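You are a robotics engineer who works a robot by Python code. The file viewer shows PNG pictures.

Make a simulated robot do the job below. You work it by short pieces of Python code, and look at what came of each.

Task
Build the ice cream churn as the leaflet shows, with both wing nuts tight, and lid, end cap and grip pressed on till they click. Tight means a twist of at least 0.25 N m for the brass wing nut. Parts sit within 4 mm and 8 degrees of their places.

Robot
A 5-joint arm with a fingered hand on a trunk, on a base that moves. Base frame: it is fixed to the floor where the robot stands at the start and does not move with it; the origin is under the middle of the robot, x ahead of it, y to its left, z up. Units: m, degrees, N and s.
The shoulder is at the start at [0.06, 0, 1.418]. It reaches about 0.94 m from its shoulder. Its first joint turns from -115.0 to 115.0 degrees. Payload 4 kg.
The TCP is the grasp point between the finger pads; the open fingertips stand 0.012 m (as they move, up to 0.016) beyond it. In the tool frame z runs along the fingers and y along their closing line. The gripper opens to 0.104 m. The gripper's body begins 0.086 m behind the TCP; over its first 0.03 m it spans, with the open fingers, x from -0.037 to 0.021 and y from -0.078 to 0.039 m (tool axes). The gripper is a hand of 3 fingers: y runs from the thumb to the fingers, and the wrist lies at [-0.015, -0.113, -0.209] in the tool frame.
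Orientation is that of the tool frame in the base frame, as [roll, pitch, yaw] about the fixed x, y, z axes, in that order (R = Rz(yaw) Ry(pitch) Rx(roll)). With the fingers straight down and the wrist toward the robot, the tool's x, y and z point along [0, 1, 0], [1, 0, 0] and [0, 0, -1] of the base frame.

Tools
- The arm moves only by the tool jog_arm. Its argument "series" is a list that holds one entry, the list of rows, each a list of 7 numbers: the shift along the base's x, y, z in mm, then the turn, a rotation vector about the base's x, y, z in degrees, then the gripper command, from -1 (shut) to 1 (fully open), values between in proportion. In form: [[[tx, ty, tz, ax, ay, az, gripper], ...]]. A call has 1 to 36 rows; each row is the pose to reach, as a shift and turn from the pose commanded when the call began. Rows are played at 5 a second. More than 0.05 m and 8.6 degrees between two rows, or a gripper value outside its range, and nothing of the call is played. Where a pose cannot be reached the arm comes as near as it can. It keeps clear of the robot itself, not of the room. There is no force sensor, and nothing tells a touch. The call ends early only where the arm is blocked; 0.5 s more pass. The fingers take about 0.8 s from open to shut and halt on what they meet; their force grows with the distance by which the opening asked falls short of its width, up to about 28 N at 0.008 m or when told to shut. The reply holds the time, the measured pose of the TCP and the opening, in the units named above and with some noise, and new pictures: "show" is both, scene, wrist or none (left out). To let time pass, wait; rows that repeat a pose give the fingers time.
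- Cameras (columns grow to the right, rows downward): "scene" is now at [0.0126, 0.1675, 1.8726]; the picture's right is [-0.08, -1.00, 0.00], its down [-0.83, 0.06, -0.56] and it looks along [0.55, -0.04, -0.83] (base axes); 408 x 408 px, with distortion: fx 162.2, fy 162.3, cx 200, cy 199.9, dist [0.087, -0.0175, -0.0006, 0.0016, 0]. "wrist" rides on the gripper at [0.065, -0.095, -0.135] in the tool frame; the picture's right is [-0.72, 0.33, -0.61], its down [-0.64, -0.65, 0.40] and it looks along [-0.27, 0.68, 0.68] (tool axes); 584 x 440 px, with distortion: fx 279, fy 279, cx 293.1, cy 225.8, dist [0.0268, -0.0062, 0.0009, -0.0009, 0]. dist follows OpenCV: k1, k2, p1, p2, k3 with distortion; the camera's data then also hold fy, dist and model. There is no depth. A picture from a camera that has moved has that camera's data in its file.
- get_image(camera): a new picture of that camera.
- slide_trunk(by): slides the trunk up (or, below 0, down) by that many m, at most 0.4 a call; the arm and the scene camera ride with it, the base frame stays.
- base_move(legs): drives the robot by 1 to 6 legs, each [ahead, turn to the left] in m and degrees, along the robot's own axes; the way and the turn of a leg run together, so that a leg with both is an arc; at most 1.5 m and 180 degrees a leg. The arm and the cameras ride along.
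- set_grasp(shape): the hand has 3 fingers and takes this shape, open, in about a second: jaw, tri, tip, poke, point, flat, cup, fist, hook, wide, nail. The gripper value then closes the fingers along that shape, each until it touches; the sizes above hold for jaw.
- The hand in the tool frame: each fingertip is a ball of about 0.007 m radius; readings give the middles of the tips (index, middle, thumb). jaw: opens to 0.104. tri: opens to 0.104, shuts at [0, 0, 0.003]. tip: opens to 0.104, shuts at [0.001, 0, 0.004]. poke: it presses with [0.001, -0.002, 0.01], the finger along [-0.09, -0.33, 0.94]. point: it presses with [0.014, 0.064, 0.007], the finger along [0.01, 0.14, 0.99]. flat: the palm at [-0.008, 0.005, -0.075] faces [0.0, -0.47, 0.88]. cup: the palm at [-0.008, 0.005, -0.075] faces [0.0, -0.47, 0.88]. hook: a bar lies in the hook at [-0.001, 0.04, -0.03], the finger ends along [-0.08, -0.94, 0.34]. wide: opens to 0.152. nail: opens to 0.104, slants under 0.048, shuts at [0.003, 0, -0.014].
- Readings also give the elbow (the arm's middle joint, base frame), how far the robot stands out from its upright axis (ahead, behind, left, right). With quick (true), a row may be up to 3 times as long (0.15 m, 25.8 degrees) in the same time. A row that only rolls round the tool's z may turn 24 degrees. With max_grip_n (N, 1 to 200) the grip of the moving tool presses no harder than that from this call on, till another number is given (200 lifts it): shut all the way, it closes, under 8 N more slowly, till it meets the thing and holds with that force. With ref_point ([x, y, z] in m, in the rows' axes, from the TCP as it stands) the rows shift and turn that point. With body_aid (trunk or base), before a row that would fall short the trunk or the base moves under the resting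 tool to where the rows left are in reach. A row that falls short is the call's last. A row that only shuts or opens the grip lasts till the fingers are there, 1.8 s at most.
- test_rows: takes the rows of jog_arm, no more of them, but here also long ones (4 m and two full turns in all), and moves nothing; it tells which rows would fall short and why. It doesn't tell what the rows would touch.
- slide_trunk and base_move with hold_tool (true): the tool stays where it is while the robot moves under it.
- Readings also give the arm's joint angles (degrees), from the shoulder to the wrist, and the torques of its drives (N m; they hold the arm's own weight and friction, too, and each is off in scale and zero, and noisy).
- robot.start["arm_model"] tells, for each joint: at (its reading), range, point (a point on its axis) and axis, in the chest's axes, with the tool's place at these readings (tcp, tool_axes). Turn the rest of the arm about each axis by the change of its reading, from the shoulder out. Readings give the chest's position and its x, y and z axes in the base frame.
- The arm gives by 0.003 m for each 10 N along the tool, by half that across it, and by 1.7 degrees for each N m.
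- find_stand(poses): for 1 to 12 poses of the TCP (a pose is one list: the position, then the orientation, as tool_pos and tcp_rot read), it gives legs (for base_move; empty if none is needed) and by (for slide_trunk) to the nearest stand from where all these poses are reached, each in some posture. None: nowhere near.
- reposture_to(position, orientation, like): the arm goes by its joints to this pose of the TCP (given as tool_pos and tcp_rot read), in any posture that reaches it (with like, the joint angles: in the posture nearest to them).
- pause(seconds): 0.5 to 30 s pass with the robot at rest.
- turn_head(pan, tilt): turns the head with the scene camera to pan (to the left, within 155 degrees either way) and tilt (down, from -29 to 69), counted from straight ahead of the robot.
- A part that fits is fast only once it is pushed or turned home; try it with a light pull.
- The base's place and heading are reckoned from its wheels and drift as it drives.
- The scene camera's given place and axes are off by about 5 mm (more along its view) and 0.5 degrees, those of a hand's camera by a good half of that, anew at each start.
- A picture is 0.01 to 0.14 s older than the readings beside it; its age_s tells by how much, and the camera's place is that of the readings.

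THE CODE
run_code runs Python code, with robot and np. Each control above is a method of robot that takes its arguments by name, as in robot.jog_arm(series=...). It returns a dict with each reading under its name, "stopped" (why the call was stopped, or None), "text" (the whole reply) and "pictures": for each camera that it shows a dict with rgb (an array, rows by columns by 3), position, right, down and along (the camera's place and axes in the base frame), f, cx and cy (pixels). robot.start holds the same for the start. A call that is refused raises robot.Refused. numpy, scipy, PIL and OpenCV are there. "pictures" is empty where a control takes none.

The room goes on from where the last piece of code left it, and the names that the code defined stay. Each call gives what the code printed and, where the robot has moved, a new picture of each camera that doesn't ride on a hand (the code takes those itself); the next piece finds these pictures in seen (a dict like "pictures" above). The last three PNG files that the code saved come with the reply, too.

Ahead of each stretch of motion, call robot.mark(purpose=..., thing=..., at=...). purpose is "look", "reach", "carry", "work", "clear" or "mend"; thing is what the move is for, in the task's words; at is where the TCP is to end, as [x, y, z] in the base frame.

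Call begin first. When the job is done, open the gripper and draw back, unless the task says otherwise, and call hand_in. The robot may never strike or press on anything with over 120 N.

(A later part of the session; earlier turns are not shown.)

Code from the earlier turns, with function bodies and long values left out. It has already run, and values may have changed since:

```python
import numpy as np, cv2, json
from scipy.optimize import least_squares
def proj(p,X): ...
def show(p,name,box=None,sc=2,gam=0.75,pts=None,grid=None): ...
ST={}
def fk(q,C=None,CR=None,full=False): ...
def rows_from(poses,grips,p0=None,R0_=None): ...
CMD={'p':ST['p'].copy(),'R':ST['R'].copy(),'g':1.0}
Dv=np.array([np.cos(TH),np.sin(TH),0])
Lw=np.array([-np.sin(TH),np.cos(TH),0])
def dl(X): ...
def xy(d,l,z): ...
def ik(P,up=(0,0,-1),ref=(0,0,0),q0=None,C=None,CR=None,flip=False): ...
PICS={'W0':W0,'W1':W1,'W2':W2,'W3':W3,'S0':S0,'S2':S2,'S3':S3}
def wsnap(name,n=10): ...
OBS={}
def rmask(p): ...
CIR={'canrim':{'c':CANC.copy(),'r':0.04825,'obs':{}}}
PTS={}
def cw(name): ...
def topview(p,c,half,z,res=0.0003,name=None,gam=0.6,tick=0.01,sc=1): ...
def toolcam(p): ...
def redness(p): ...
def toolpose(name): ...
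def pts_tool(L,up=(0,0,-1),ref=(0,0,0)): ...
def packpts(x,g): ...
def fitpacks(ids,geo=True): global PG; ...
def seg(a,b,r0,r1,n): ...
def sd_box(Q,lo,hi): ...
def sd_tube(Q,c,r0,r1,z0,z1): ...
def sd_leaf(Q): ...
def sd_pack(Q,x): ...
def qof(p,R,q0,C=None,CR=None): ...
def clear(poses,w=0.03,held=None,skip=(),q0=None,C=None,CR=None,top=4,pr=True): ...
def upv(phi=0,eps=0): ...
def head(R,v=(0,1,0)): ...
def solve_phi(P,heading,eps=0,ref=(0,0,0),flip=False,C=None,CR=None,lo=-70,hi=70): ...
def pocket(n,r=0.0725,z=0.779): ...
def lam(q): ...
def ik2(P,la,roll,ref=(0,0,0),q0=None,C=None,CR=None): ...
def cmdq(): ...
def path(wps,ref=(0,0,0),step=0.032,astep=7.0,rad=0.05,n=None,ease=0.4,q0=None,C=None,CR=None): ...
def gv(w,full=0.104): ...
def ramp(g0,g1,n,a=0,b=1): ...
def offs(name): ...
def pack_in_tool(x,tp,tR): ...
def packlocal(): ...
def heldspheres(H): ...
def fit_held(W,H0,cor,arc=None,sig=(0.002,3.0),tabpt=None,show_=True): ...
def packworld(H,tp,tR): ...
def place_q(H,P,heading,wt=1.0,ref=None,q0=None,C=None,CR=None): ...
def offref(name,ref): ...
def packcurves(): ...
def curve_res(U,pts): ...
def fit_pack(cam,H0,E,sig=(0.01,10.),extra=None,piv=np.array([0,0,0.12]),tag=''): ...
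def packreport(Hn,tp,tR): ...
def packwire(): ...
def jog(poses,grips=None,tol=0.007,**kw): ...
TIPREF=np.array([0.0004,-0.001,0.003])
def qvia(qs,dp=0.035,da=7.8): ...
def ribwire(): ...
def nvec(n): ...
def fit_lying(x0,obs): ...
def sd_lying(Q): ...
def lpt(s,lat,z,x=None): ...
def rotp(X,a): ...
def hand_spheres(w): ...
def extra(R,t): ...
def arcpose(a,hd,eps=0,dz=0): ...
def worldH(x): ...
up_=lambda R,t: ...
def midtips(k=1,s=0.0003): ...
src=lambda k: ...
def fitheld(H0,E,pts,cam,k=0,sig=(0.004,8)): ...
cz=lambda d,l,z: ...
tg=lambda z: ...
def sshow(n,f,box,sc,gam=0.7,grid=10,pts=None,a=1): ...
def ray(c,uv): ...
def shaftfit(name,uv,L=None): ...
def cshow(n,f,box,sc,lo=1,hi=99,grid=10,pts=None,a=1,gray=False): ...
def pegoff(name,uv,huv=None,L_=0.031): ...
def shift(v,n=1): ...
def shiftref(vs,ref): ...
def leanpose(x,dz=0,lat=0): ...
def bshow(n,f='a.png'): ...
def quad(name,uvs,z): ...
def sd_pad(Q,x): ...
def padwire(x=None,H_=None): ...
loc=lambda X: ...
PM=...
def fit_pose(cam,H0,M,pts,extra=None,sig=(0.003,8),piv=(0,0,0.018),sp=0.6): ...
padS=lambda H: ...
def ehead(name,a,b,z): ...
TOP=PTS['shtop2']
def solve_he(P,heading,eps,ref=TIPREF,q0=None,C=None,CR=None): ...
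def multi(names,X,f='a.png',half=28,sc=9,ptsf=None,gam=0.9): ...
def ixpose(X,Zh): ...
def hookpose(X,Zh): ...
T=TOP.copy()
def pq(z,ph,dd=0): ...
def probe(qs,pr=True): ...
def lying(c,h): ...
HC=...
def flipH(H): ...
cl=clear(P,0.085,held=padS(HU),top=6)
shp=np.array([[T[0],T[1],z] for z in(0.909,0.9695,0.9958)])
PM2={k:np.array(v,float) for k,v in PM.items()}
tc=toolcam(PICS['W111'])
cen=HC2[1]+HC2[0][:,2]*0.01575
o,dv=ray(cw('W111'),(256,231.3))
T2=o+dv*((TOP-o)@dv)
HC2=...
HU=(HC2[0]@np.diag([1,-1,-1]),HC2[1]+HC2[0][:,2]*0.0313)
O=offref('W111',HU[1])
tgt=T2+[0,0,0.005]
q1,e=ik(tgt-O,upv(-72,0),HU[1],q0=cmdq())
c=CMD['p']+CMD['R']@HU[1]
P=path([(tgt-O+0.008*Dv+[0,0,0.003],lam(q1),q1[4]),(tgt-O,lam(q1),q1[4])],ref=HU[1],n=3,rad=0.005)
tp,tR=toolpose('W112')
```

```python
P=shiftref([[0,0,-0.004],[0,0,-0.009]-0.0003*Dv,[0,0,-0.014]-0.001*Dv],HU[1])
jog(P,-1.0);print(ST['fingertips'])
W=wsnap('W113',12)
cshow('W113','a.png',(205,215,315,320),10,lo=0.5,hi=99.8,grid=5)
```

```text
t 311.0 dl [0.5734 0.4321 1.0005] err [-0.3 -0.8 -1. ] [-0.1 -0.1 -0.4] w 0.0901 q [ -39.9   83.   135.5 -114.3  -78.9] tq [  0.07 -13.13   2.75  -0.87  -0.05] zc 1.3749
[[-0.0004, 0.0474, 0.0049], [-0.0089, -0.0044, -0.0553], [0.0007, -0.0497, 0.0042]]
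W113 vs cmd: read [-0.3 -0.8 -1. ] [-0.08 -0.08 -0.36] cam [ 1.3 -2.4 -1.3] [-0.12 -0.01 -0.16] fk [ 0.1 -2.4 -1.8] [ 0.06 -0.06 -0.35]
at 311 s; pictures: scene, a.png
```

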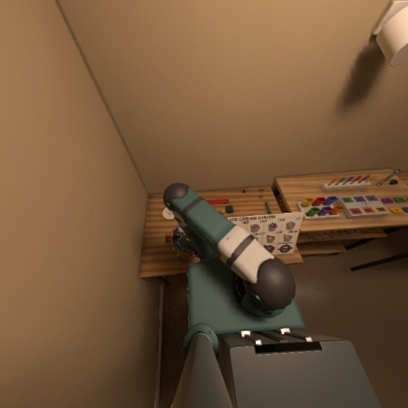

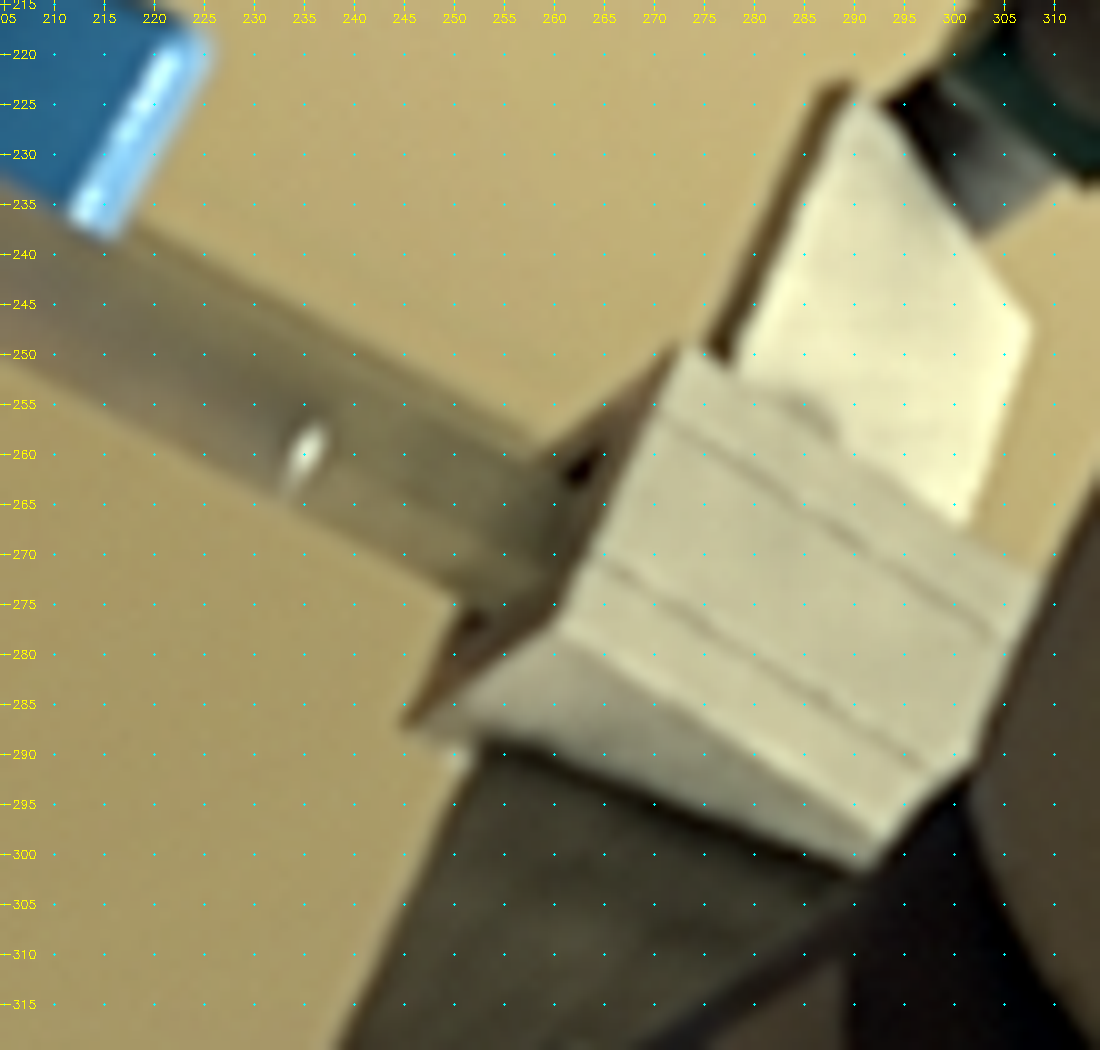

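```python
cen=HU[1]+HU[0][:,2]*0.0156
c=CMD['p']+CMD['R']@cen;print(dl(c))
sh=-0.0016*Dv-0.0006*Lw
P=shiftref([[0,0,-0.006]+sh*0.5,[0,0,-0.013]+sh,[0,0,-0.022]+sh,[0,0,-0.032]+sh,[0,0,-0.042]+sh,[0,0,-0.050]+sh],cen)
print(clear(P,0.1,skip=('shaft',),top=5),qof(*P[-1],cmdq()))
jog(P,-1.0);print(ST['fingertips'])
W=wsnap('W114',12)
show(PICS['W114'],'w.png',sc=2,gam=0.7)
```

```text
[0.5747 0.4302 1.0019]
Traceback (most recent call last):
  File "code215", line 4, in <module>
    P=shiftref([[0,0,-0.006]+sh*0.5,[0,0,-0.013]+sh,[0,0,-0.022]+sh,[0,0,-0.032]+sh,[0,0,-0.042]+sh,[0,0,-0.050]+sh],cen)
  File "code136", line 5, in shiftref
    for v in vs: q2,e_=ik2(c+np.array(v),lam(q),q[4],ref,q0=q);assert e_<3e-4;out.append(fk(q2))
                                                                      ^^^^^^^
AssertionError
at 311 s; pictures: none, as the robot has not moved
```

```python
P=[];q=cmdq()
for k,(dz_,f_) in enumerate(((0.006,0.5),(0.013,1),(0.022,1),(0.032,1),(0.042,1),(0.050,1))):
    q,e=ik(c+[0,0,-dz_]+sh*f_,upv(-71.7+0.1*k,0),cen,q0=q);P.append(fk(q));print(q.round(1),round(e,5))
cl=clear(P,0.1,skip=('shaft',),top=5);assert cl>0.008
jog(P,-1.0);print(ST['fingertips'])
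W=wsnap('W114',12)
show(PICS['W114'],'w.png',sc=2,gam=0.7)
```

```text
[ -40.3   83.5  135.  -113.9  -78.7] 0.0
[ -40.3   84.6  133.9 -114.   -78.7] 0.0
[ -40.3   86.1  132.4 -113.8  -78.6] 0.0
[ -40.3   87.6  130.8 -113.6  -78.5] 0.0
[ -40.3   89.1  129.1 -113.4  -78.5] 0.0
[ -40.3   90.3  127.7 -113.1  -78.4] 0.0
clear: [('pack1', 10, 5, [0.003, 0.061, -0.035]), ('pack4', 12, 5, [0.0, -0.059, -0.035]), ('can', 23, 5, [0.0, -0.058, -0.01]), ('bucket', 43, 5, [0.003, 0.061, -0.035]), ('pack2', 44, 5, [0.0, -0.058, -0.01])]
t 312.7 dl [0.5735 0.4307 0.9501] err [ 1.2 -2.  -1.4] [ 0.2 -0.1 -0.3] w 0.0732 q [ -40.    90.7  127.5 -113.3  -78.3] tq [  0.15 -12.96   2.9   -0.76  -0.03] zc 1.3749
[[0.0003, 0.0419, 0.0047], [-0.0094, -0.0044, -0.0466], [-0.0008, -0.045, 0.0034]]
W114 vs cmd: read [ 1.2 -2.  -1.4] [ 0.16 -0.14 -0.33] cam [ 1.5 -1.1 -0.8] [ 0.07 -0.   -0.18] fk [-0.4 -2.3 -1.6] [ 0.1   0.04 -0.33]
at 313 s; pictures: scene, w.png
```

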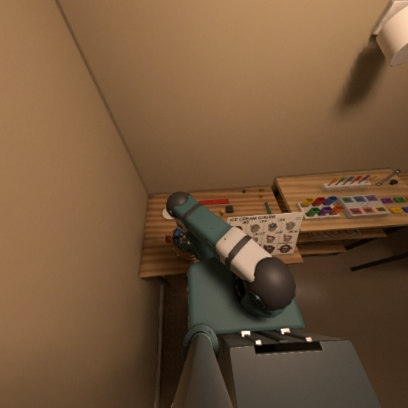

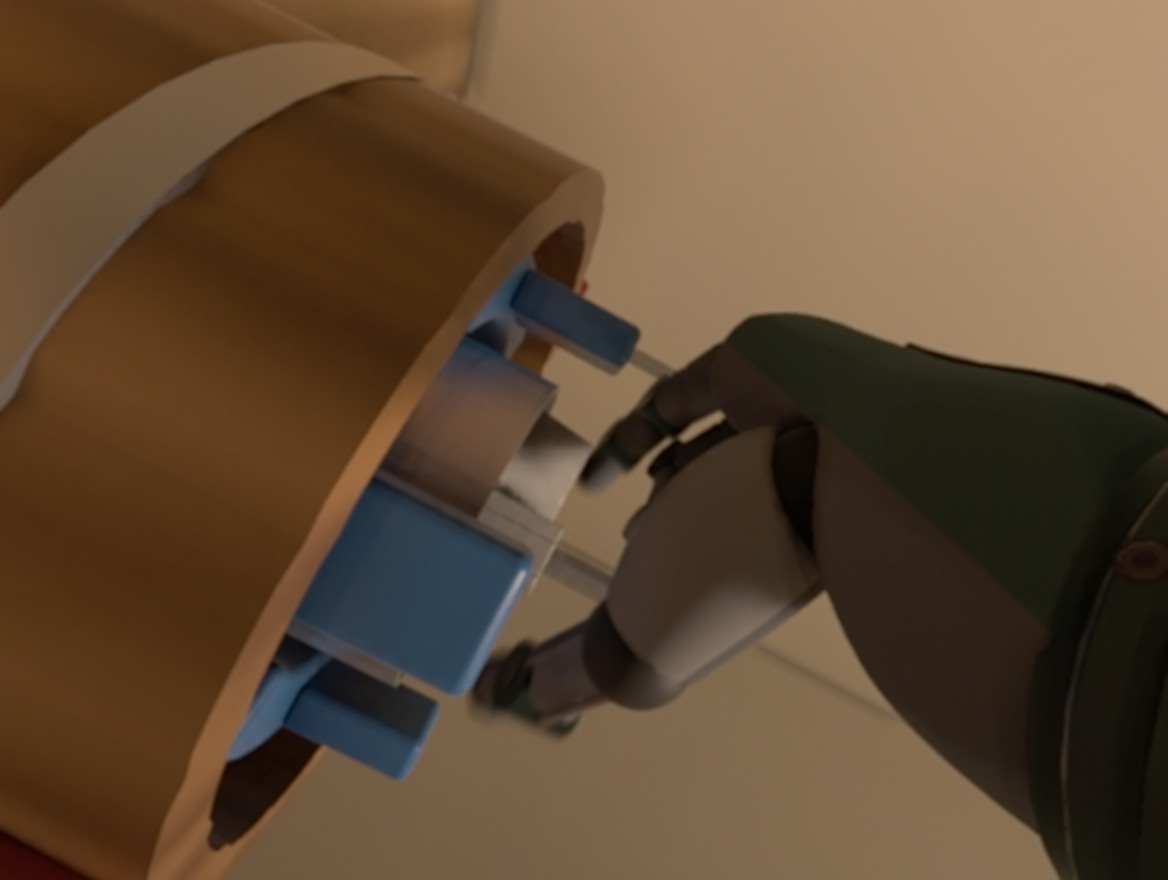

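```python
r=robot.get_image(camera='wrist');print(r['text'][:500])
W=wsnap('W115',12)
show(PICS['W115'],'w.png',sc=2,gam=0.7)
cshow('W115','a.png',(190,170,330,370),5,lo=0.5,hi=99.8,pts=proj(cw('W115'),[[T2[0],T2[1],z] for z in(0.909,0.9247,0.9403,0.96)]))
```

```text
taken
W115 vs cmd: read [ 1.2 -2.  -1.4] [ 0.16 -0.14 -0.33] cam [ 1.5 -1.1 -0.6] [ 0.08  0.01 -0.18] fk [-0.4 -2.3 -1.6] [ 0.1   0.04 -0.33]
at 314 s; pictures: w.png, a.png
```

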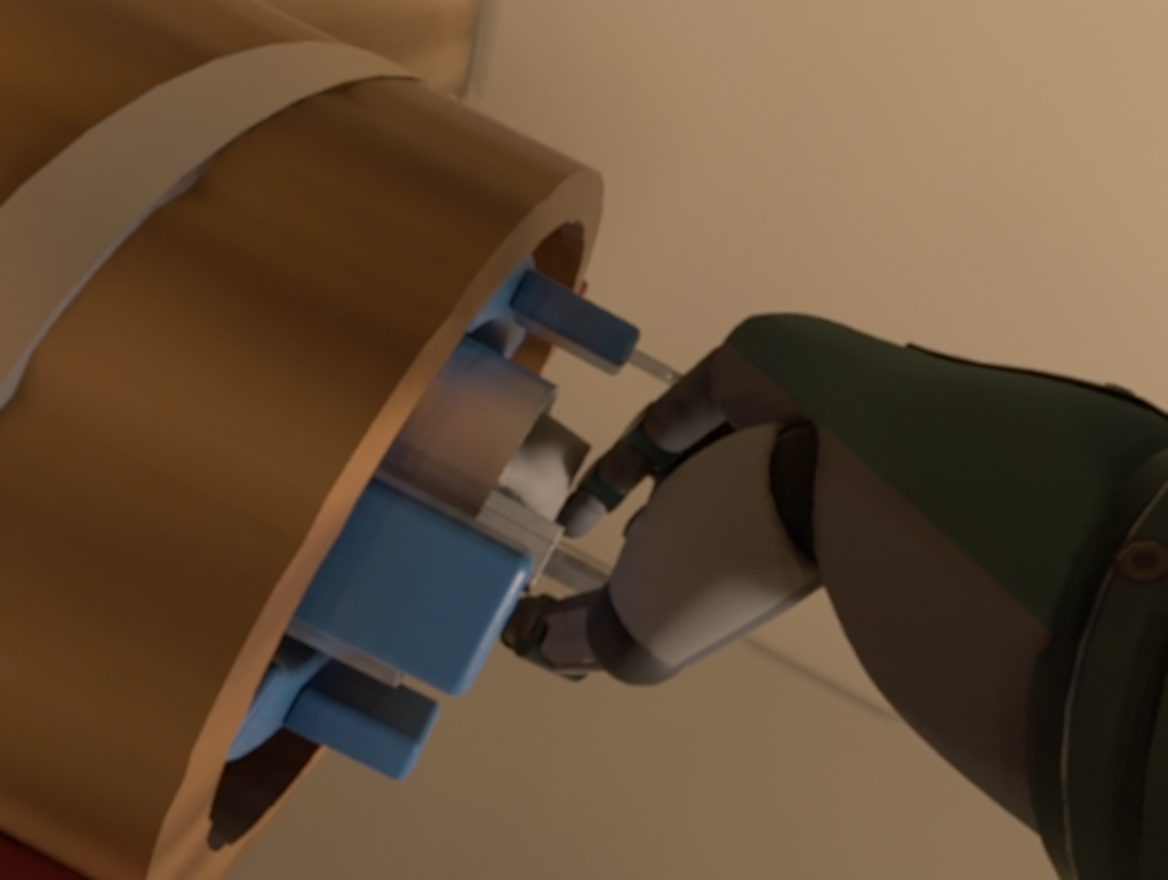

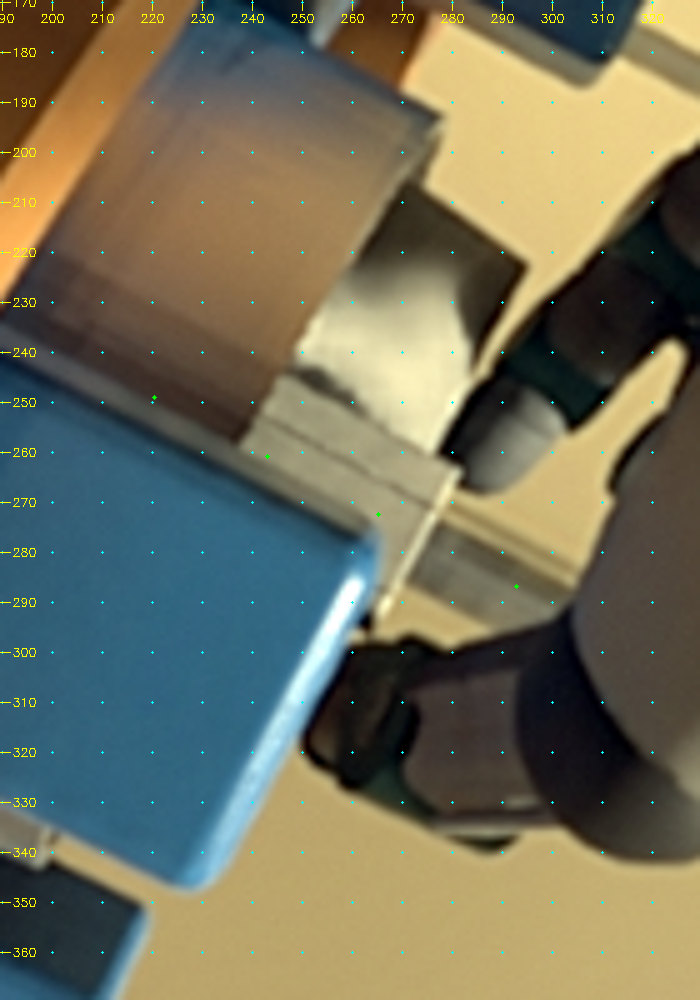

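```python
p=cw('W114');cshow('W114','a.png',(225,195,315,310),9,lo=0.5,hi=99.8,grid=5)
for hd in(70,80,90,100,110):
    H_=worldH([0.5743,0.428,hd,0.9145]);print(hd,{k:proj(p,H_[0]@PM2[k]+H_[1]).round(1).tolist() for k in('bt','tNL','tNR','tFR','bt2')})
cshow('W115','b.png',(235,225,325,335),9,lo=0.5,hi=99.8,grid=5)
```

```text
70 {'bt': [278.5, 250.3], 'tNL': [283.0, 256.7], 'tNR': [275.4, 275.8], 'tFR': [260.8, 300.6], 'bt2': [251.0, 315.9]}
80 {'bt': [282.6, 243.1], 'tNL': [283.5, 256.4], 'tNR': [273.2, 280.0], 'tFR': [260.6, 300.3], 'bt2': [245.4, 325.6]}
90 {'bt': [286.4, 236.4], 'tNL': [283.6, 256.7], 'tNR': [271.0, 284.1], 'tFR': [260.8, 299.3], 'bt2': [240.8, 333.0]}
100 {'bt': [289.8, 230.5], 'tNL': [283.5, 257.7], 'tNR': [268.9, 288.1], 'tFR': [261.4, 297.7], 'bt2': [237.6, 337.9]}
110 {'bt': [292.9, 225.6], 'tNL': [282.9, 259.4], 'tNR': [266.9, 291.6], 'tFR': [262.2, 295.6], 'bt2': [235.6, 340.3]}
at 314 s; pictures: a.png, b.png
```

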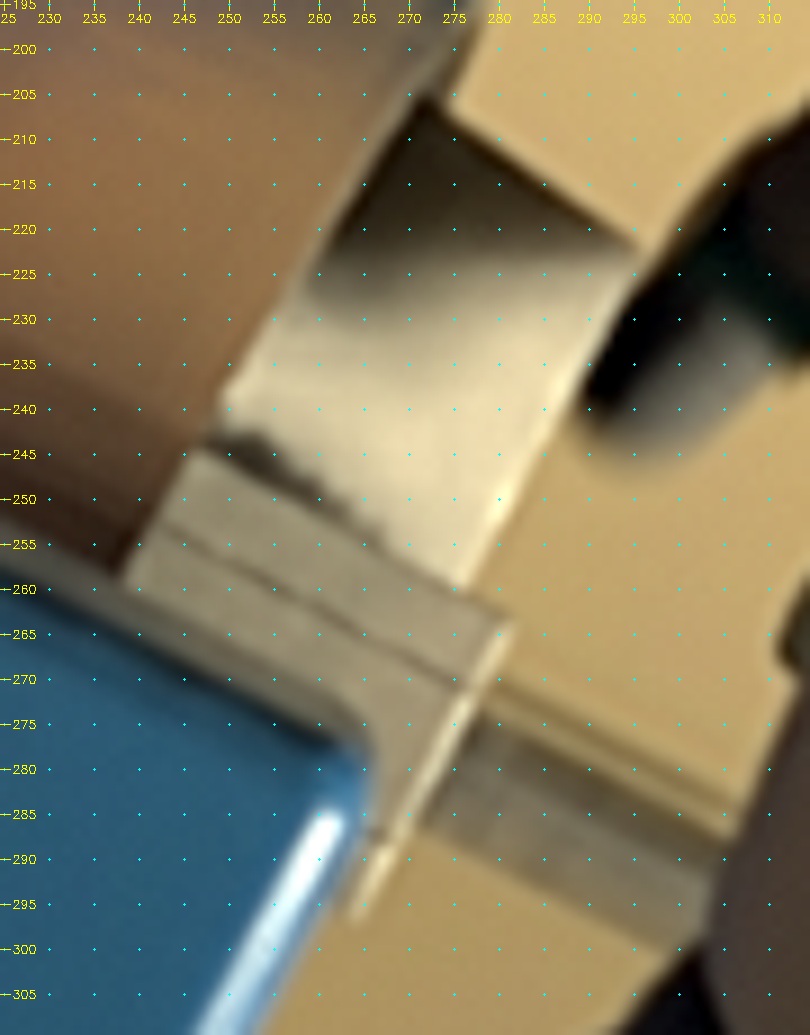

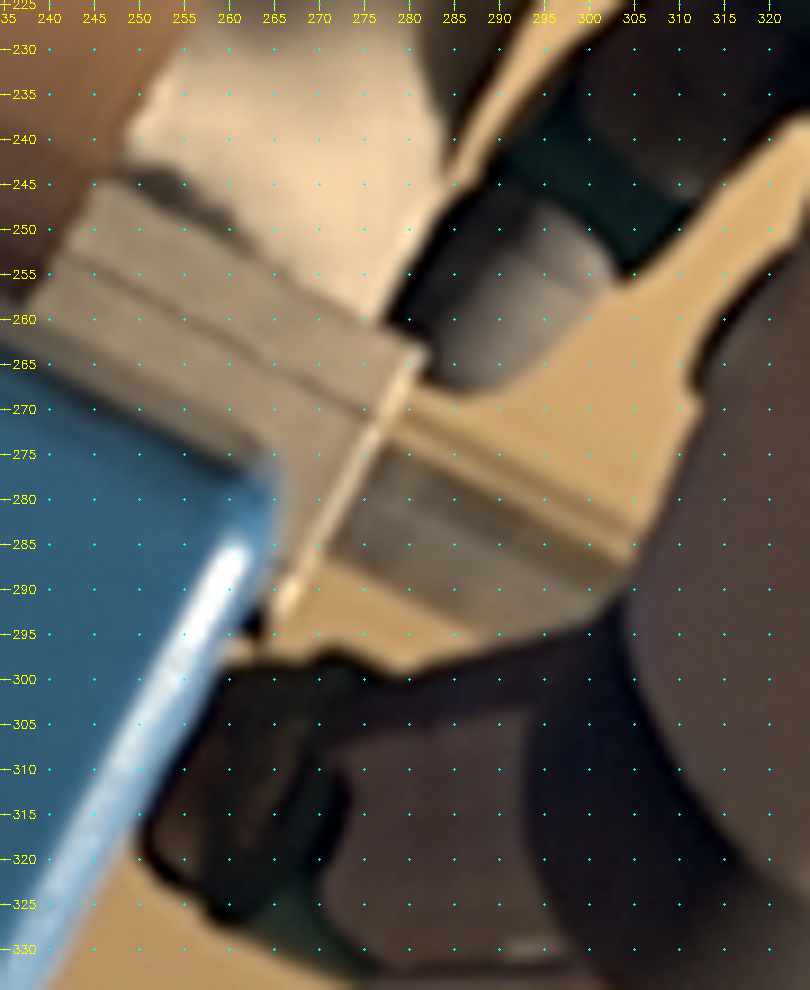

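```python
def fr(x):
    H_=worldH([x[0],x[1],x[2],x[3]]);X=np.array([PM2[k] for k in('bt','tNL','tNR')])@H_[0].T+H_[1]
    return np.r_[(proj(p,X)-[(295.5,222.3),(281.5,263),(264,297)]).ravel()/0.7,(x[0]-0.5743)/0.0015,(x[1]-0.428)/0.0015]
s=least_squares(fr,[0.5743,0.428,120,0.9145],x_scale=[1e-3,1e-3,1,1e-3]);print(s.x,s.fun.round(1))
H_=worldH(s.x)
for x_ in(0.02,0.03,0.04): print(dl(H_[0]@[x_,-0.0054,0.0282]+H_[1]))
IX=np.array([0.0,0.027,0.004]);O=offref('W114',IX);print(O,dl(CMD['p']+CMD['R']@IX+O))
for dd,ll,zz in((-0.028,0.027,0.9445),(-0.028,0.030,0.9445),(-0.01,0.03,0.9445),(0.0,0.03,0.9445)):
    q,e=ik(xy(0.5743+dd,0.428+ll,zz)-O,upv(-66,0),IX,q0=cmdq());print(dd,ll,q.round(1),round(e,4),end=' ');clear([fk(q)],0.04,q0=q,top=4)
```

```text
[  0.5745   0.4271 121.5891   0.9146] [-0.1 -0.1 -0.2  0.5  0.3 -0.5  0.1 -0.6]
[0.5686 0.447  0.9428]
[0.5634 0.4555 0.9428]
[0.5581 0.464  0.9428]
[ 0.0016 -0.0011 -0.0007] [0.5771 0.4587 0.9495]
-0.028 0.027 [ -42.7   90.5  131.4 -112.9  -75. ] 0.0 clear: [('pack1', 5, 0, [0.002, 0.038, -0.022]), ('pack4', 6, 0, [0.0, -0.036, -0.023]), ('can', 18, 0, [0.001, 0.032, -0.01]), ('shaft', 38, 0, [0.0, -0.032, -0.01])]
-0.028 0.03 [ -43.1   90.2  131.2 -112.5  -75. ] 0.0 clear: [('pack1', 5, 0, [0.002, 0.038, -0.022]), ('pack4', 7, 0, [0.0, -0.036, -0.023]), ('can', 18, 0, [0.001, 0.032, -0.01]), ('shaft', 36, 0, [0.0, -0.032, -0.01])]
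-0.01 0.03 [ -41.3   88.8  130.2 -110.   -75. ] 0.0 clear: [('pack1', 8, 0, [0.003, 0.043, -0.035]), ('pack4', 10, 0, [0.0, -0.041, -0.035]), ('can', 18, 0, [0.001, 0.032, -0.01]), ('shaft', 24, 0, [0.0, -0.032, -0.01])]
0.0 0.03 [ -40.3   88.   129.6 -108.6  -75. ] 0.0 clear: [('pack1', 9, 0, [0.003, 0.043, -0.035]), ('pack4', 13, 0, [0.0, -0.041, -0.035]), ('shaft', 18, 0, [0.0, -0.032, -0.01]), ('can', 19, 0, [0.001, 0.032, -0.01])]
at 314 s; pictures: none, as the robot has not moved
```

```python
IX=np.array([0.0,0.029,0.004]);P=[];q=cmdq()
for d_,l_,z_,ph,ep in((0.5765,0.4595,0.9515,-71,1),(0.570,0.459,0.9535,-69,3),(0.556,0.458,0.953,-67,4.5),(0.547,0.4575,0.950,-66,5),(0.5465,0.4575,0.9445,-66,5),(0.551,0.4575,0.9442,-66,5),(0.556,0.4575,0.9442,-66,5),(0.5605,0.4575,0.9442,-66,5),(0.565,0.4575,0.9442,-66,5),(0.569,0.4575,0.9442,-66,5)):
    q,e=ik(xy(d_,l_,z_)-O,upv(ph,ep),IX,q0=q);assert e<1e-4;P.append(fk(q))
cl=clear(P,0.045,top=4)
robot.mark(purpose='mend',thing='paddle',at=list(map(float,P[-1][0])))
jog(P,gv(0.045));print(ST['fingertips'])
W=wsnap('W116',12)
show(PICS['W116'],'w.png',sc=2,gam=0.7)
```

```text
clear: [('pack1', 4, 5, [0.002, 0.04, -0.022]), ('pack4', 12, 4, [0.0, -0.038, -0.023]), ('can', 17, 6, [0.001, 0.035, -0.01]), ('shaft', 20, 0, [0.0, -0.034, -0.01])]
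t 316.7 dl [0.5656 0.4283 0.9474] err [ 1.  -1.3 -1.7] [ 0.3 -0.1 -0.4] w 0.0423 q [ -40.4   86.6  131.4 -106.   -79. ] tq [  0.55 -12.92   2.73  -0.81  -0.08] zc 1.3749
[[0.0006, 0.0296, 0.0037], [-0.0094, -0.0044, -0.0466], [-0.0003, -0.03, 0.0031]]
W116 vs cmd: read [ 1.  -1.3 -1.7] [ 0.26 -0.1  -0.38] cam [ 0.6 -1.  -2.1] [ 0.1  -0.12 -0.3 ] fk [-0.8 -2.6 -1.9] [ 0.17 -0.02 -0.39]
at 317 s; pictures: scene, w.png
```

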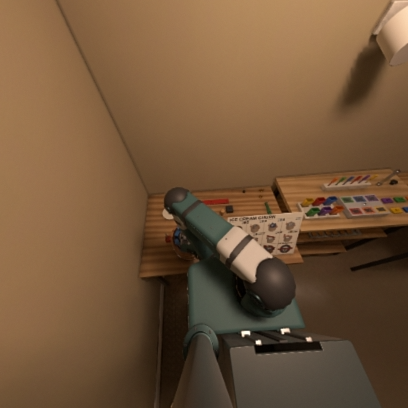

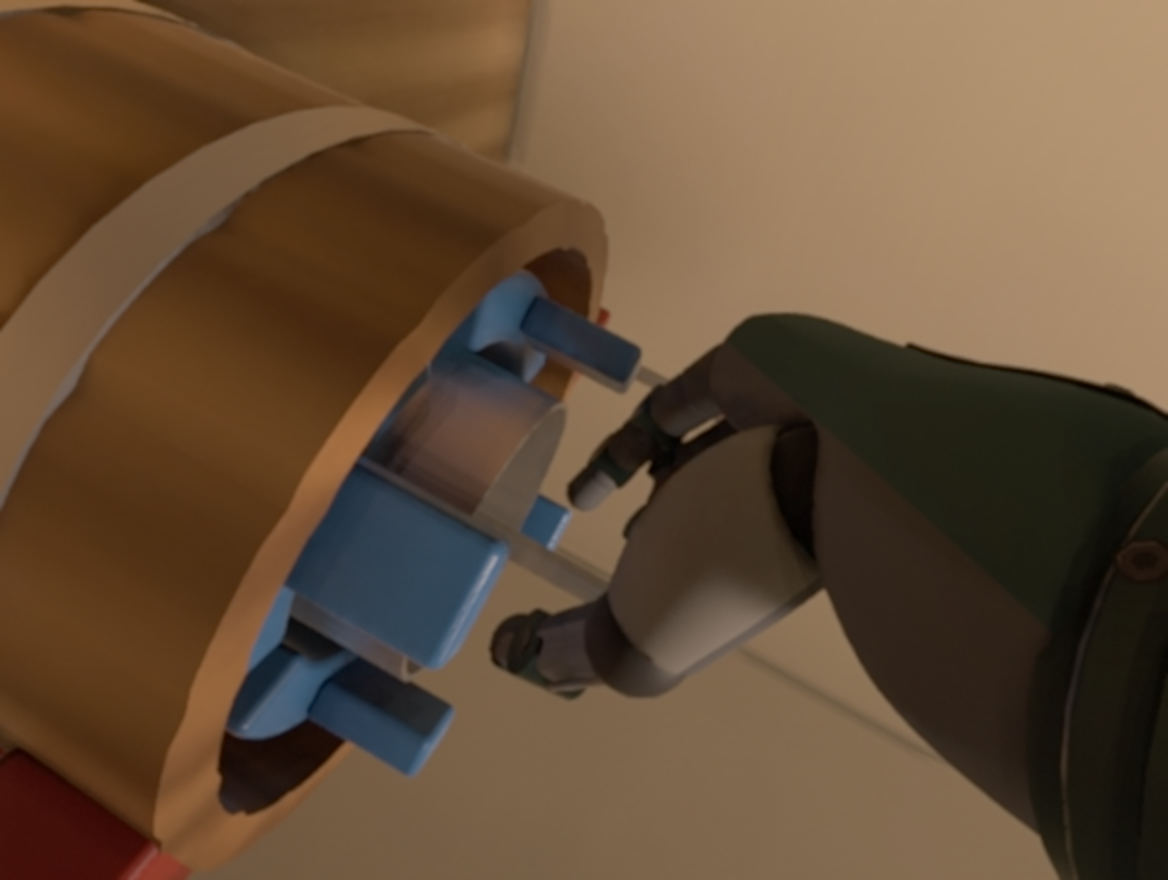

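```python
t0=CMD['p']+CMD['R']@TIPREF
vp=np.array([T2[0],T2[1],1.035])+0.05*nvec(33-90)+0.01*nvec(33)
P=path([(t0+[0,0,0.055]-0.004*Dv,62,-68),(t0+[0,0,0.085]+0.012*Dv-0.01*Lw,38,-40),(vp,8,0)],ref=TIPREF,rad=0.04,astep=7.8);print(len(P));cl=clear(P,0.045,top=4)
print(robot.test_rows(series=[rows_from(P,1)])['text'][:200])
```

```text
17
clear: [('shaft', 25, 0, [0.0, -0.034, -0.01]), ('pack1', 25, 0, [0.002, 0.04, -0.022]), ('pack4', 32, 0, [0.0, -0.038, -0.023]), ('can', 35, 0, [0.001, 0.035, -0.01])]
every row is in reach
fingertips at the last pose, as now bent (base frame): [[0.714, 0.23, 1.017], [0.711, 0.22, 1.078], [0.663, 0.221, 1.047]]
at 317 s; pictures: scene
```

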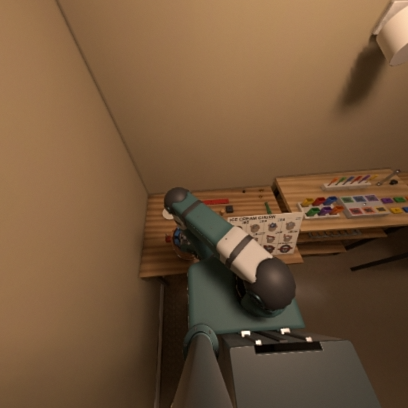

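```python
robot.mark(purpose='clear',thing='paddle',at=list(map(float,vp)))
jog(P,gv(0.045))
W=wsnap('W117',20)
show(PICS['W117'],'w.png',sc=2,gam=0.7)
u=proj(cw('W117'),[T2[0],T2[1],0.9]).astype(int)
cshow('W117','a.png',(u[0]-65,u[1]-65,u[0]+65,u[1]+65),8,lo=0.5,hi=99.8)
topview(cw('W117'),T2,0.06,0.9015,res=0.00015,name='b.png')
```

```text
t 320.6 dl [0.6136 0.3899 1.0349] err [ 1.6 -3.4 -2.2] [-0.1  0.2 -0.2] w 0.0424 q [-24.5  41.8 121.9   8.4  -0.4] tq [ -0.12 -14.56  -3.25  -0.3   -0.06] zc 1.3749
W117 vs cmd: read [ 1.6 -3.4 -2.2] [-0.13  0.18 -0.21] cam [ 2.3 -3.4 -1.3] [-0.09  0.07  0.01] fk [ 0.7 -4.1 -2. ] [-0.07  0.09 -0.18]
at 321 s; pictures: scene, w.png, a.png, b.png
```

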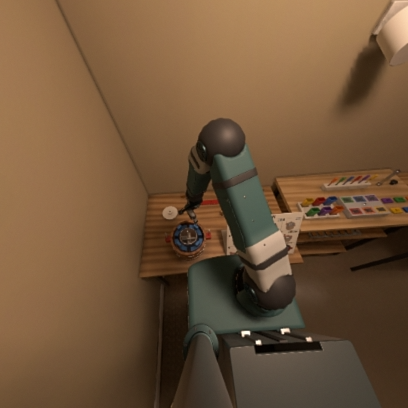

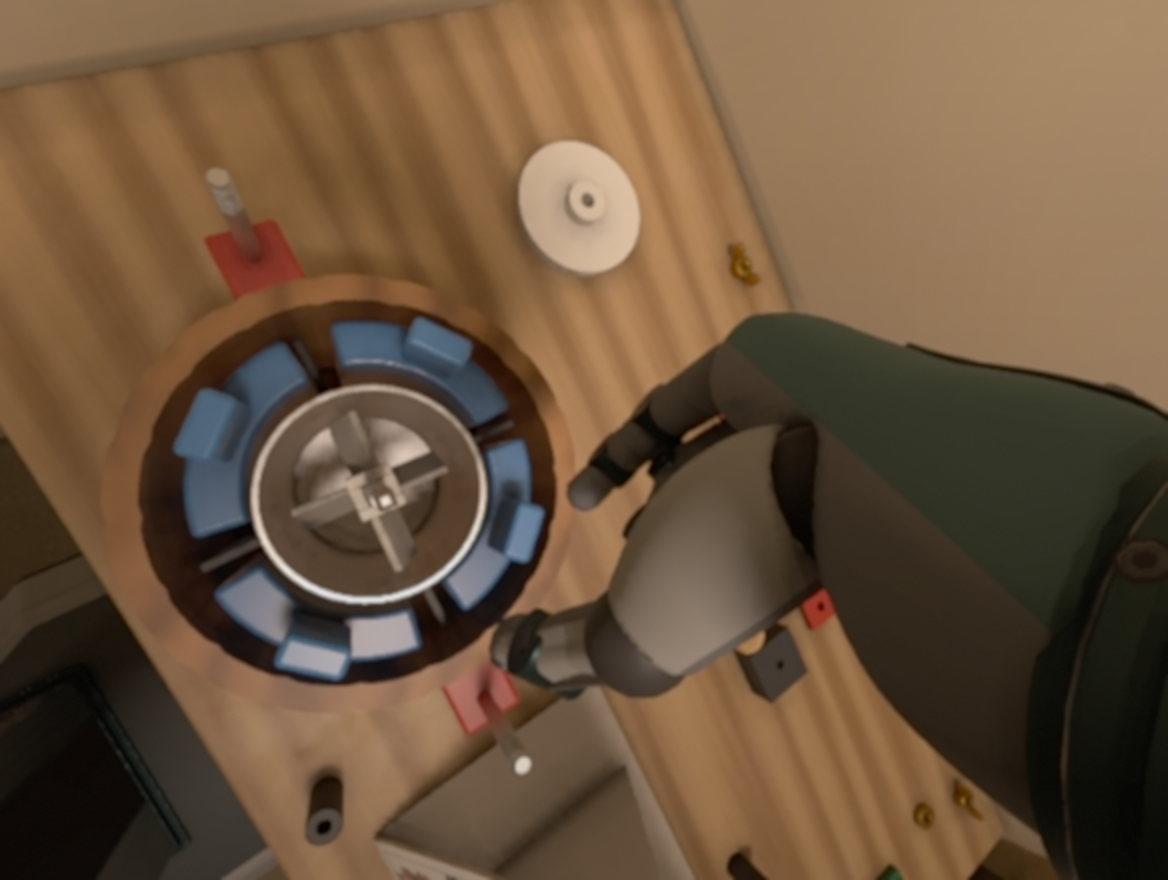

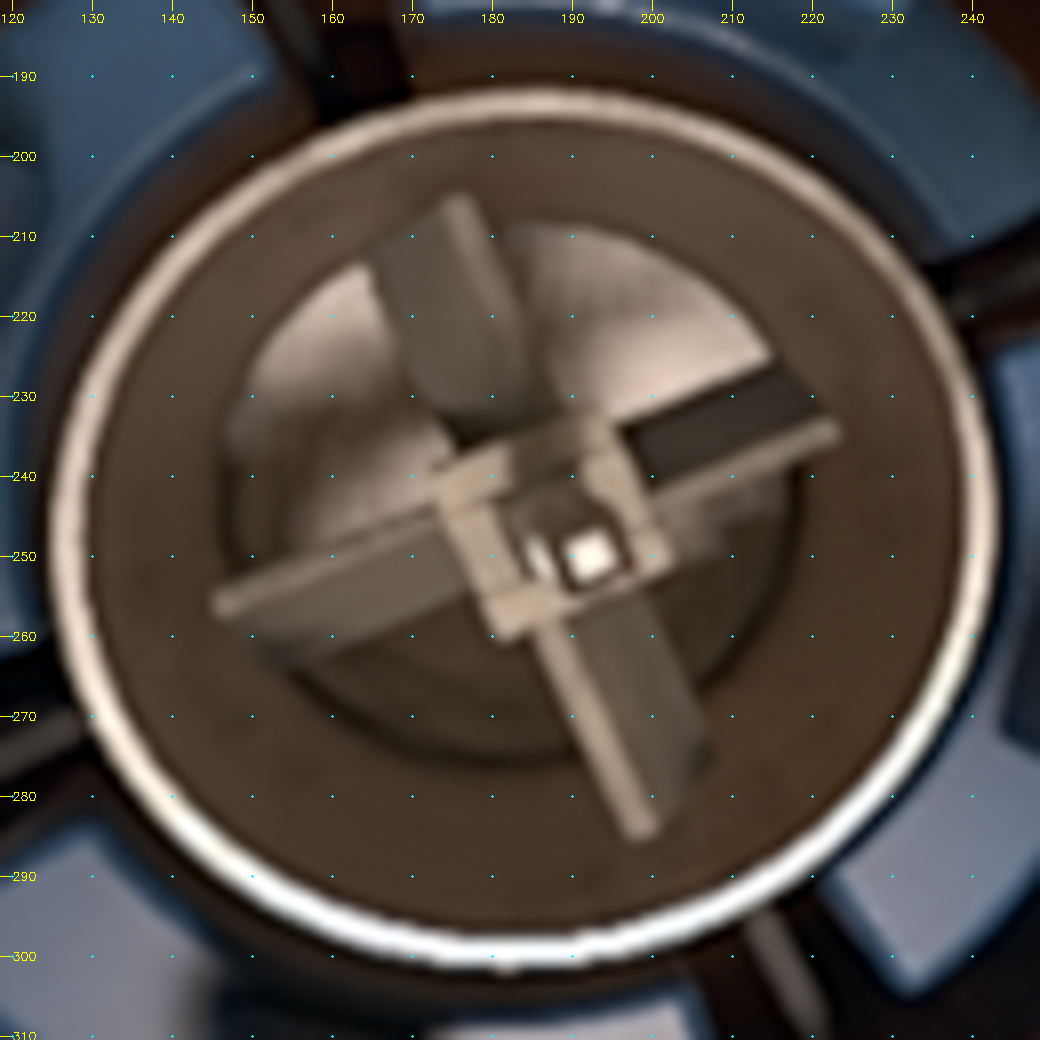

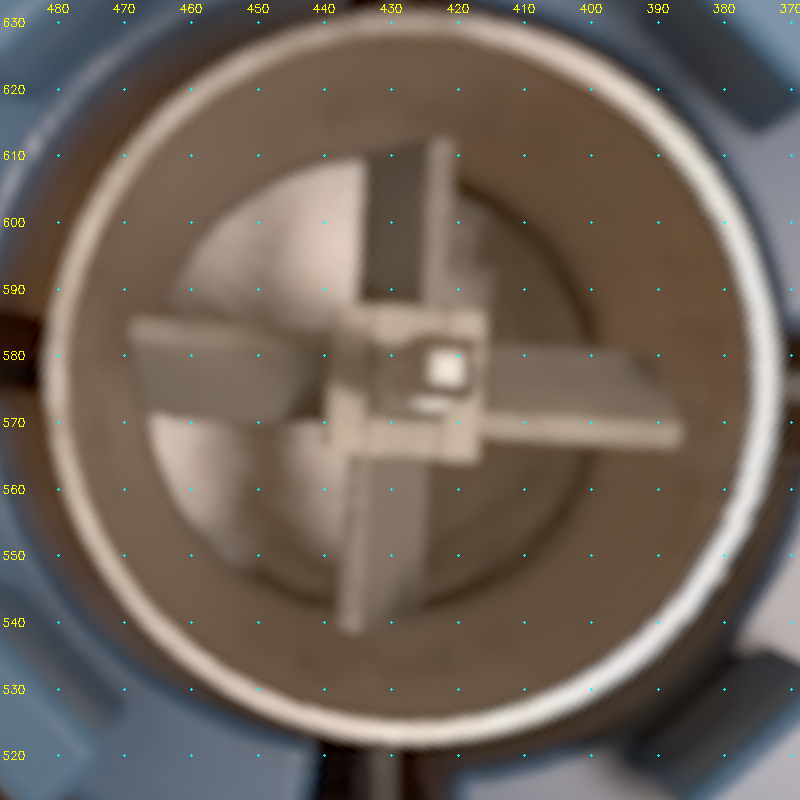

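```python
cshow('W117','a.png',(140,375,190,430),16,lo=0.5,hi=99.8,grid=5)
cshow('W117','b.png',(215,325,280,395),13,lo=0.5,hi=99.8,grid=5)
cshow('W117','c.png',(90,75,160,150),12,lo=0.5,hi=99.8,grid=5)
for k in PTS: print(k,dl(PTS[k]).round(4),list(OBS.get(k,{})))
print({k:(dl(v['c']).round(4),round(v['r'],4)) for k,v in CIR.items()})
```

```text
boss [ 0.8149 -0.068   0.7907] ['W2', 'W3', 'W4']
spacer2 [ 0.6997 -0.031   0.8033] ['W2', 'W3', 'W7', 'W52', 'W53', 'W60']
nut2 [ 0.9686 -0.1723  0.7709] ['W2', 'W3', 'W4', 'W87']
padA [0.9148 0.0316 0.795 ] ['W2', 'W3', 'W4', 'W5', 'W6', 'S3', 'W13', 'W14', 'W52', 'W54', 'W87']
padB [0.8234 0.0455 0.7945] ['W2', 'W3', 'W4', 'W5', 'W6', 'W52', 'W59', 'W60']
crankhole [ 0.7654 -0.1687  0.7742] ['W2', 'W3', 'W52', 'W53']
crankpin [ 0.8384 -0.1694  0.8061] ['W2', 'W3', 'W59']
tablecorner [ 1.0074 -0.257   0.7649] ['W2', 'W3', 'W4', 'S3', 'S2']
leafback [ 0.6592 -0.2121  0.7728] ['W2', 'W3', 'W7']
bridgecorner [0.9113 0.1075 0.7706] ['W2', 'W3', 'W7', 'S3', 'S2', 'W13', 'W14', 'W26']
lf0 [0.6167 0.1594 1.0179] ['W1', 'W0']
lf1 [0.6192 0.1895 1.0218] ['W1', 'W0']
lf2 [0.6105 0.1896 1.0069] ['W1', 'W0']
lf3 [0.6003 0.1929 0.9879] ['W1', 'W0']
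lf4 [0.6128 0.1693 1.0106] ['W1', 'W0']
lf5 [0.5861 0.175  0.965 ] ['W1', 'W0']
lf6 [ 0.5461 -0.1357  0.9034] ['W1', 'W0']
lf7 [0.5171 0.1027 0.8461] ['W1', 'W0']
lf8 [ 0.5405 -0.0788  0.8919] ['W1', 'W0']
lf9 [0.5551 0.1226 0.9123] ['W1', 'W0']
lf10 [ 0.5393 -0.1796  0.8917] ['W1', 'W0']
lf11 [ 0.5528 -0.1114  0.9144] ['W1', 'W0']
lf12 [0.595  0.1717 0.9818] ['W1', 'W0']
lf13 [0.5481 0.1406 0.8995] ['W1', 'W0']
lf14 [0.5511 0.1542 0.9045] ['W1', 'W0']
lf15 [0.5314 0.1252 0.8706] ['W1', 'W0']
lf16 [0.5454 0.1698 0.8943] ['W1', 'W0']
lf17 [ 0.5425 -0.1546  0.8971] ['W1', 'W0']
lf18 [0.5391 0.171  0.8833] ['W1', 'W0']
lf19 [ 0.5077 -0.099   0.7662] ['W1', 'W0']
lf20 [ 0.5525 -0.0828  0.9126] ['W1', 'W0']
lf21 [0.5416 0.1491 0.8883] ['W1', 'W0']
lf22 [0.5417 0.1248 0.8884] ['W1', 'W0']
lf23 [ 0.5511 -0.1784  0.9133] ['W1', 'W0']
lf24 [ 0.5518 -0.157   0.9142] ['W1', 'W0']
lf25 [ 0.537  -0.1448  0.8882] ['W1', 'W0']
lf26 [ 0.5284 -0.0747  0.8711] ['W1', 'W0']
lf27 [ 0.5357 -0.1297  0.8853] ['W1', 'W0']
lf28 [ 0.5344 -0.1623  0.8835] ['W1', 'W0']
lf29 [ 0.5272 -0.1752  0.8702] ['W1', 'W0']
lf30 [ 0.5388 -0.066   0.888 ] ['W1', 'W0']
lf31 [ 0.5594 -0.1146  0.9265] ['W1', 'W0']
lf32 [ 0.5334 -0.1789  0.8817] ['W1', 'W0']
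lf33 [0.5708 0.1685 0.9394] ['W1', 'W0']
lf34 [0.5825 0.1615 0.9603] ['W1', 'W0']
lf35 [ 0.5612 -0.1017  0.9294] ['W1', 'W0']
lf36 [ 0.5337 -0.0534  0.8787] ['W1', 'W0']
lf37 [0.5348 0.1481 0.8758] ['W1', 'W0']
lf38 [0.539  0.1358 0.8836] ['W1', 'W0']
lf39 [ 0.5349 -0.0786  0.8816] ['W1', 'W0']
ribL [0.5771 0.4859 0.8721] ['W8', 'W9', 'W10']
lidhole [0.8262 0.5552 0.7888] ['W8', 'W12', 'S3', 'S2', 'W22', 'W23', 'W24', 'W32', 'W49', 'W89']
ribN [0.5186 0.4304 0.8726] ['W9', 'W10', 'W12']
lugL [0.5615 0.5609 0.9121] ['W9', 'W12']
canc [ 0.8152 -0.0686  0.9113] ['S3', 'S2', 'W3', 'W4']
buck [0.5755 0.4299 0.9111] ['S3', 'S2', 'S0', 'W9', 'W8']
leafTL [0.6208 0.2044 1.0289] ['W0', 'W1', 'S0', 'S3', 'S2']
leafBL [0.4733 0.2041 0.7661] ['W0', 'S0', 'S3']
studRtop [0.5742 0.3097 0.9833] ['W0', 'S3', 'S0', 'W15', 'W49', 'W55', 'W56', 'W57']
sp1 [0.4596 0.2513 0.8065] ['W0', 'S0', 'S3', 'W15', 'W17', 'W55', 'W56', 'W57', 'W58']
brM [0.8941 0.2439 0.7717] ['W7', 'W13', 'W14', 'W26', 'W31', 'W49', 'W52', 'W59', 'W60']
brR [0.8929 0.1241 0.7714] ['W7', 'W13', 'W14', 'W26', 'W44', 'W48', 'W47', 'W49', 'W52', 'W54', 'W59', 'W60', 'W87']
cap [ 0.9691 -0.0315  0.7744] ['W13', 'W5', 'W4', 'W6', 'W14', 'W54']
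studLtop [0.5771 0.55   0.9811] ['W15', 'W12', 'W9', 'W17', 'W23', 'W24', 'W55']
leafbackL [0.6597 0.2034 0.7644] ['W15', 'W7', 'W26', 'W31', 'W52']
padC [0.8048 0.397  0.794 ] ['W22', 'W12', 'W26', 'W24', 'W29', 'W27']
brL [0.8954 0.364  0.7715] ['W22', 'W23', 'W29', 'W31', 'W42', 'W44', 'W45', 'W48', 'W47', 'W52', 'W54']
boss2 [0.5748 0.428  0.8014] ['W31', 'W23', 'W24', 'W25', 'W56', 'W57', 'W58', 'W62']
nut1 [0.9631 0.4579 0.7749] ['W32', 'S3', 'W42']
shtop [0.812  0.1183 0.9802] ['W52', 'W53', 'W8', 'W59']
shcol [0.812  0.1188 0.7959] ['W52', 'W53', 'W29', 'W8', 'W59', 'W60']
shtop2 [0.5741 0.4277 0.9958] ['W80', 'W83', 'W84', 'W86', 'W89']
collar [ 0.9106 -0.1488  0.77  ] ['W87', 'W59']
{'canrim': (array([ 0.8153, -0.0687,  0.9111]), np.float64(0.0489)), 'bucketrim': (array([0.5758, 0.4298, 0.9108]), np.float64(0.0926)), 'can2': (array([0.5769, 0.4296, 0.9252]), np.float64(0.049))}
at 321 s; pictures: a.png, b.png, c.png
```

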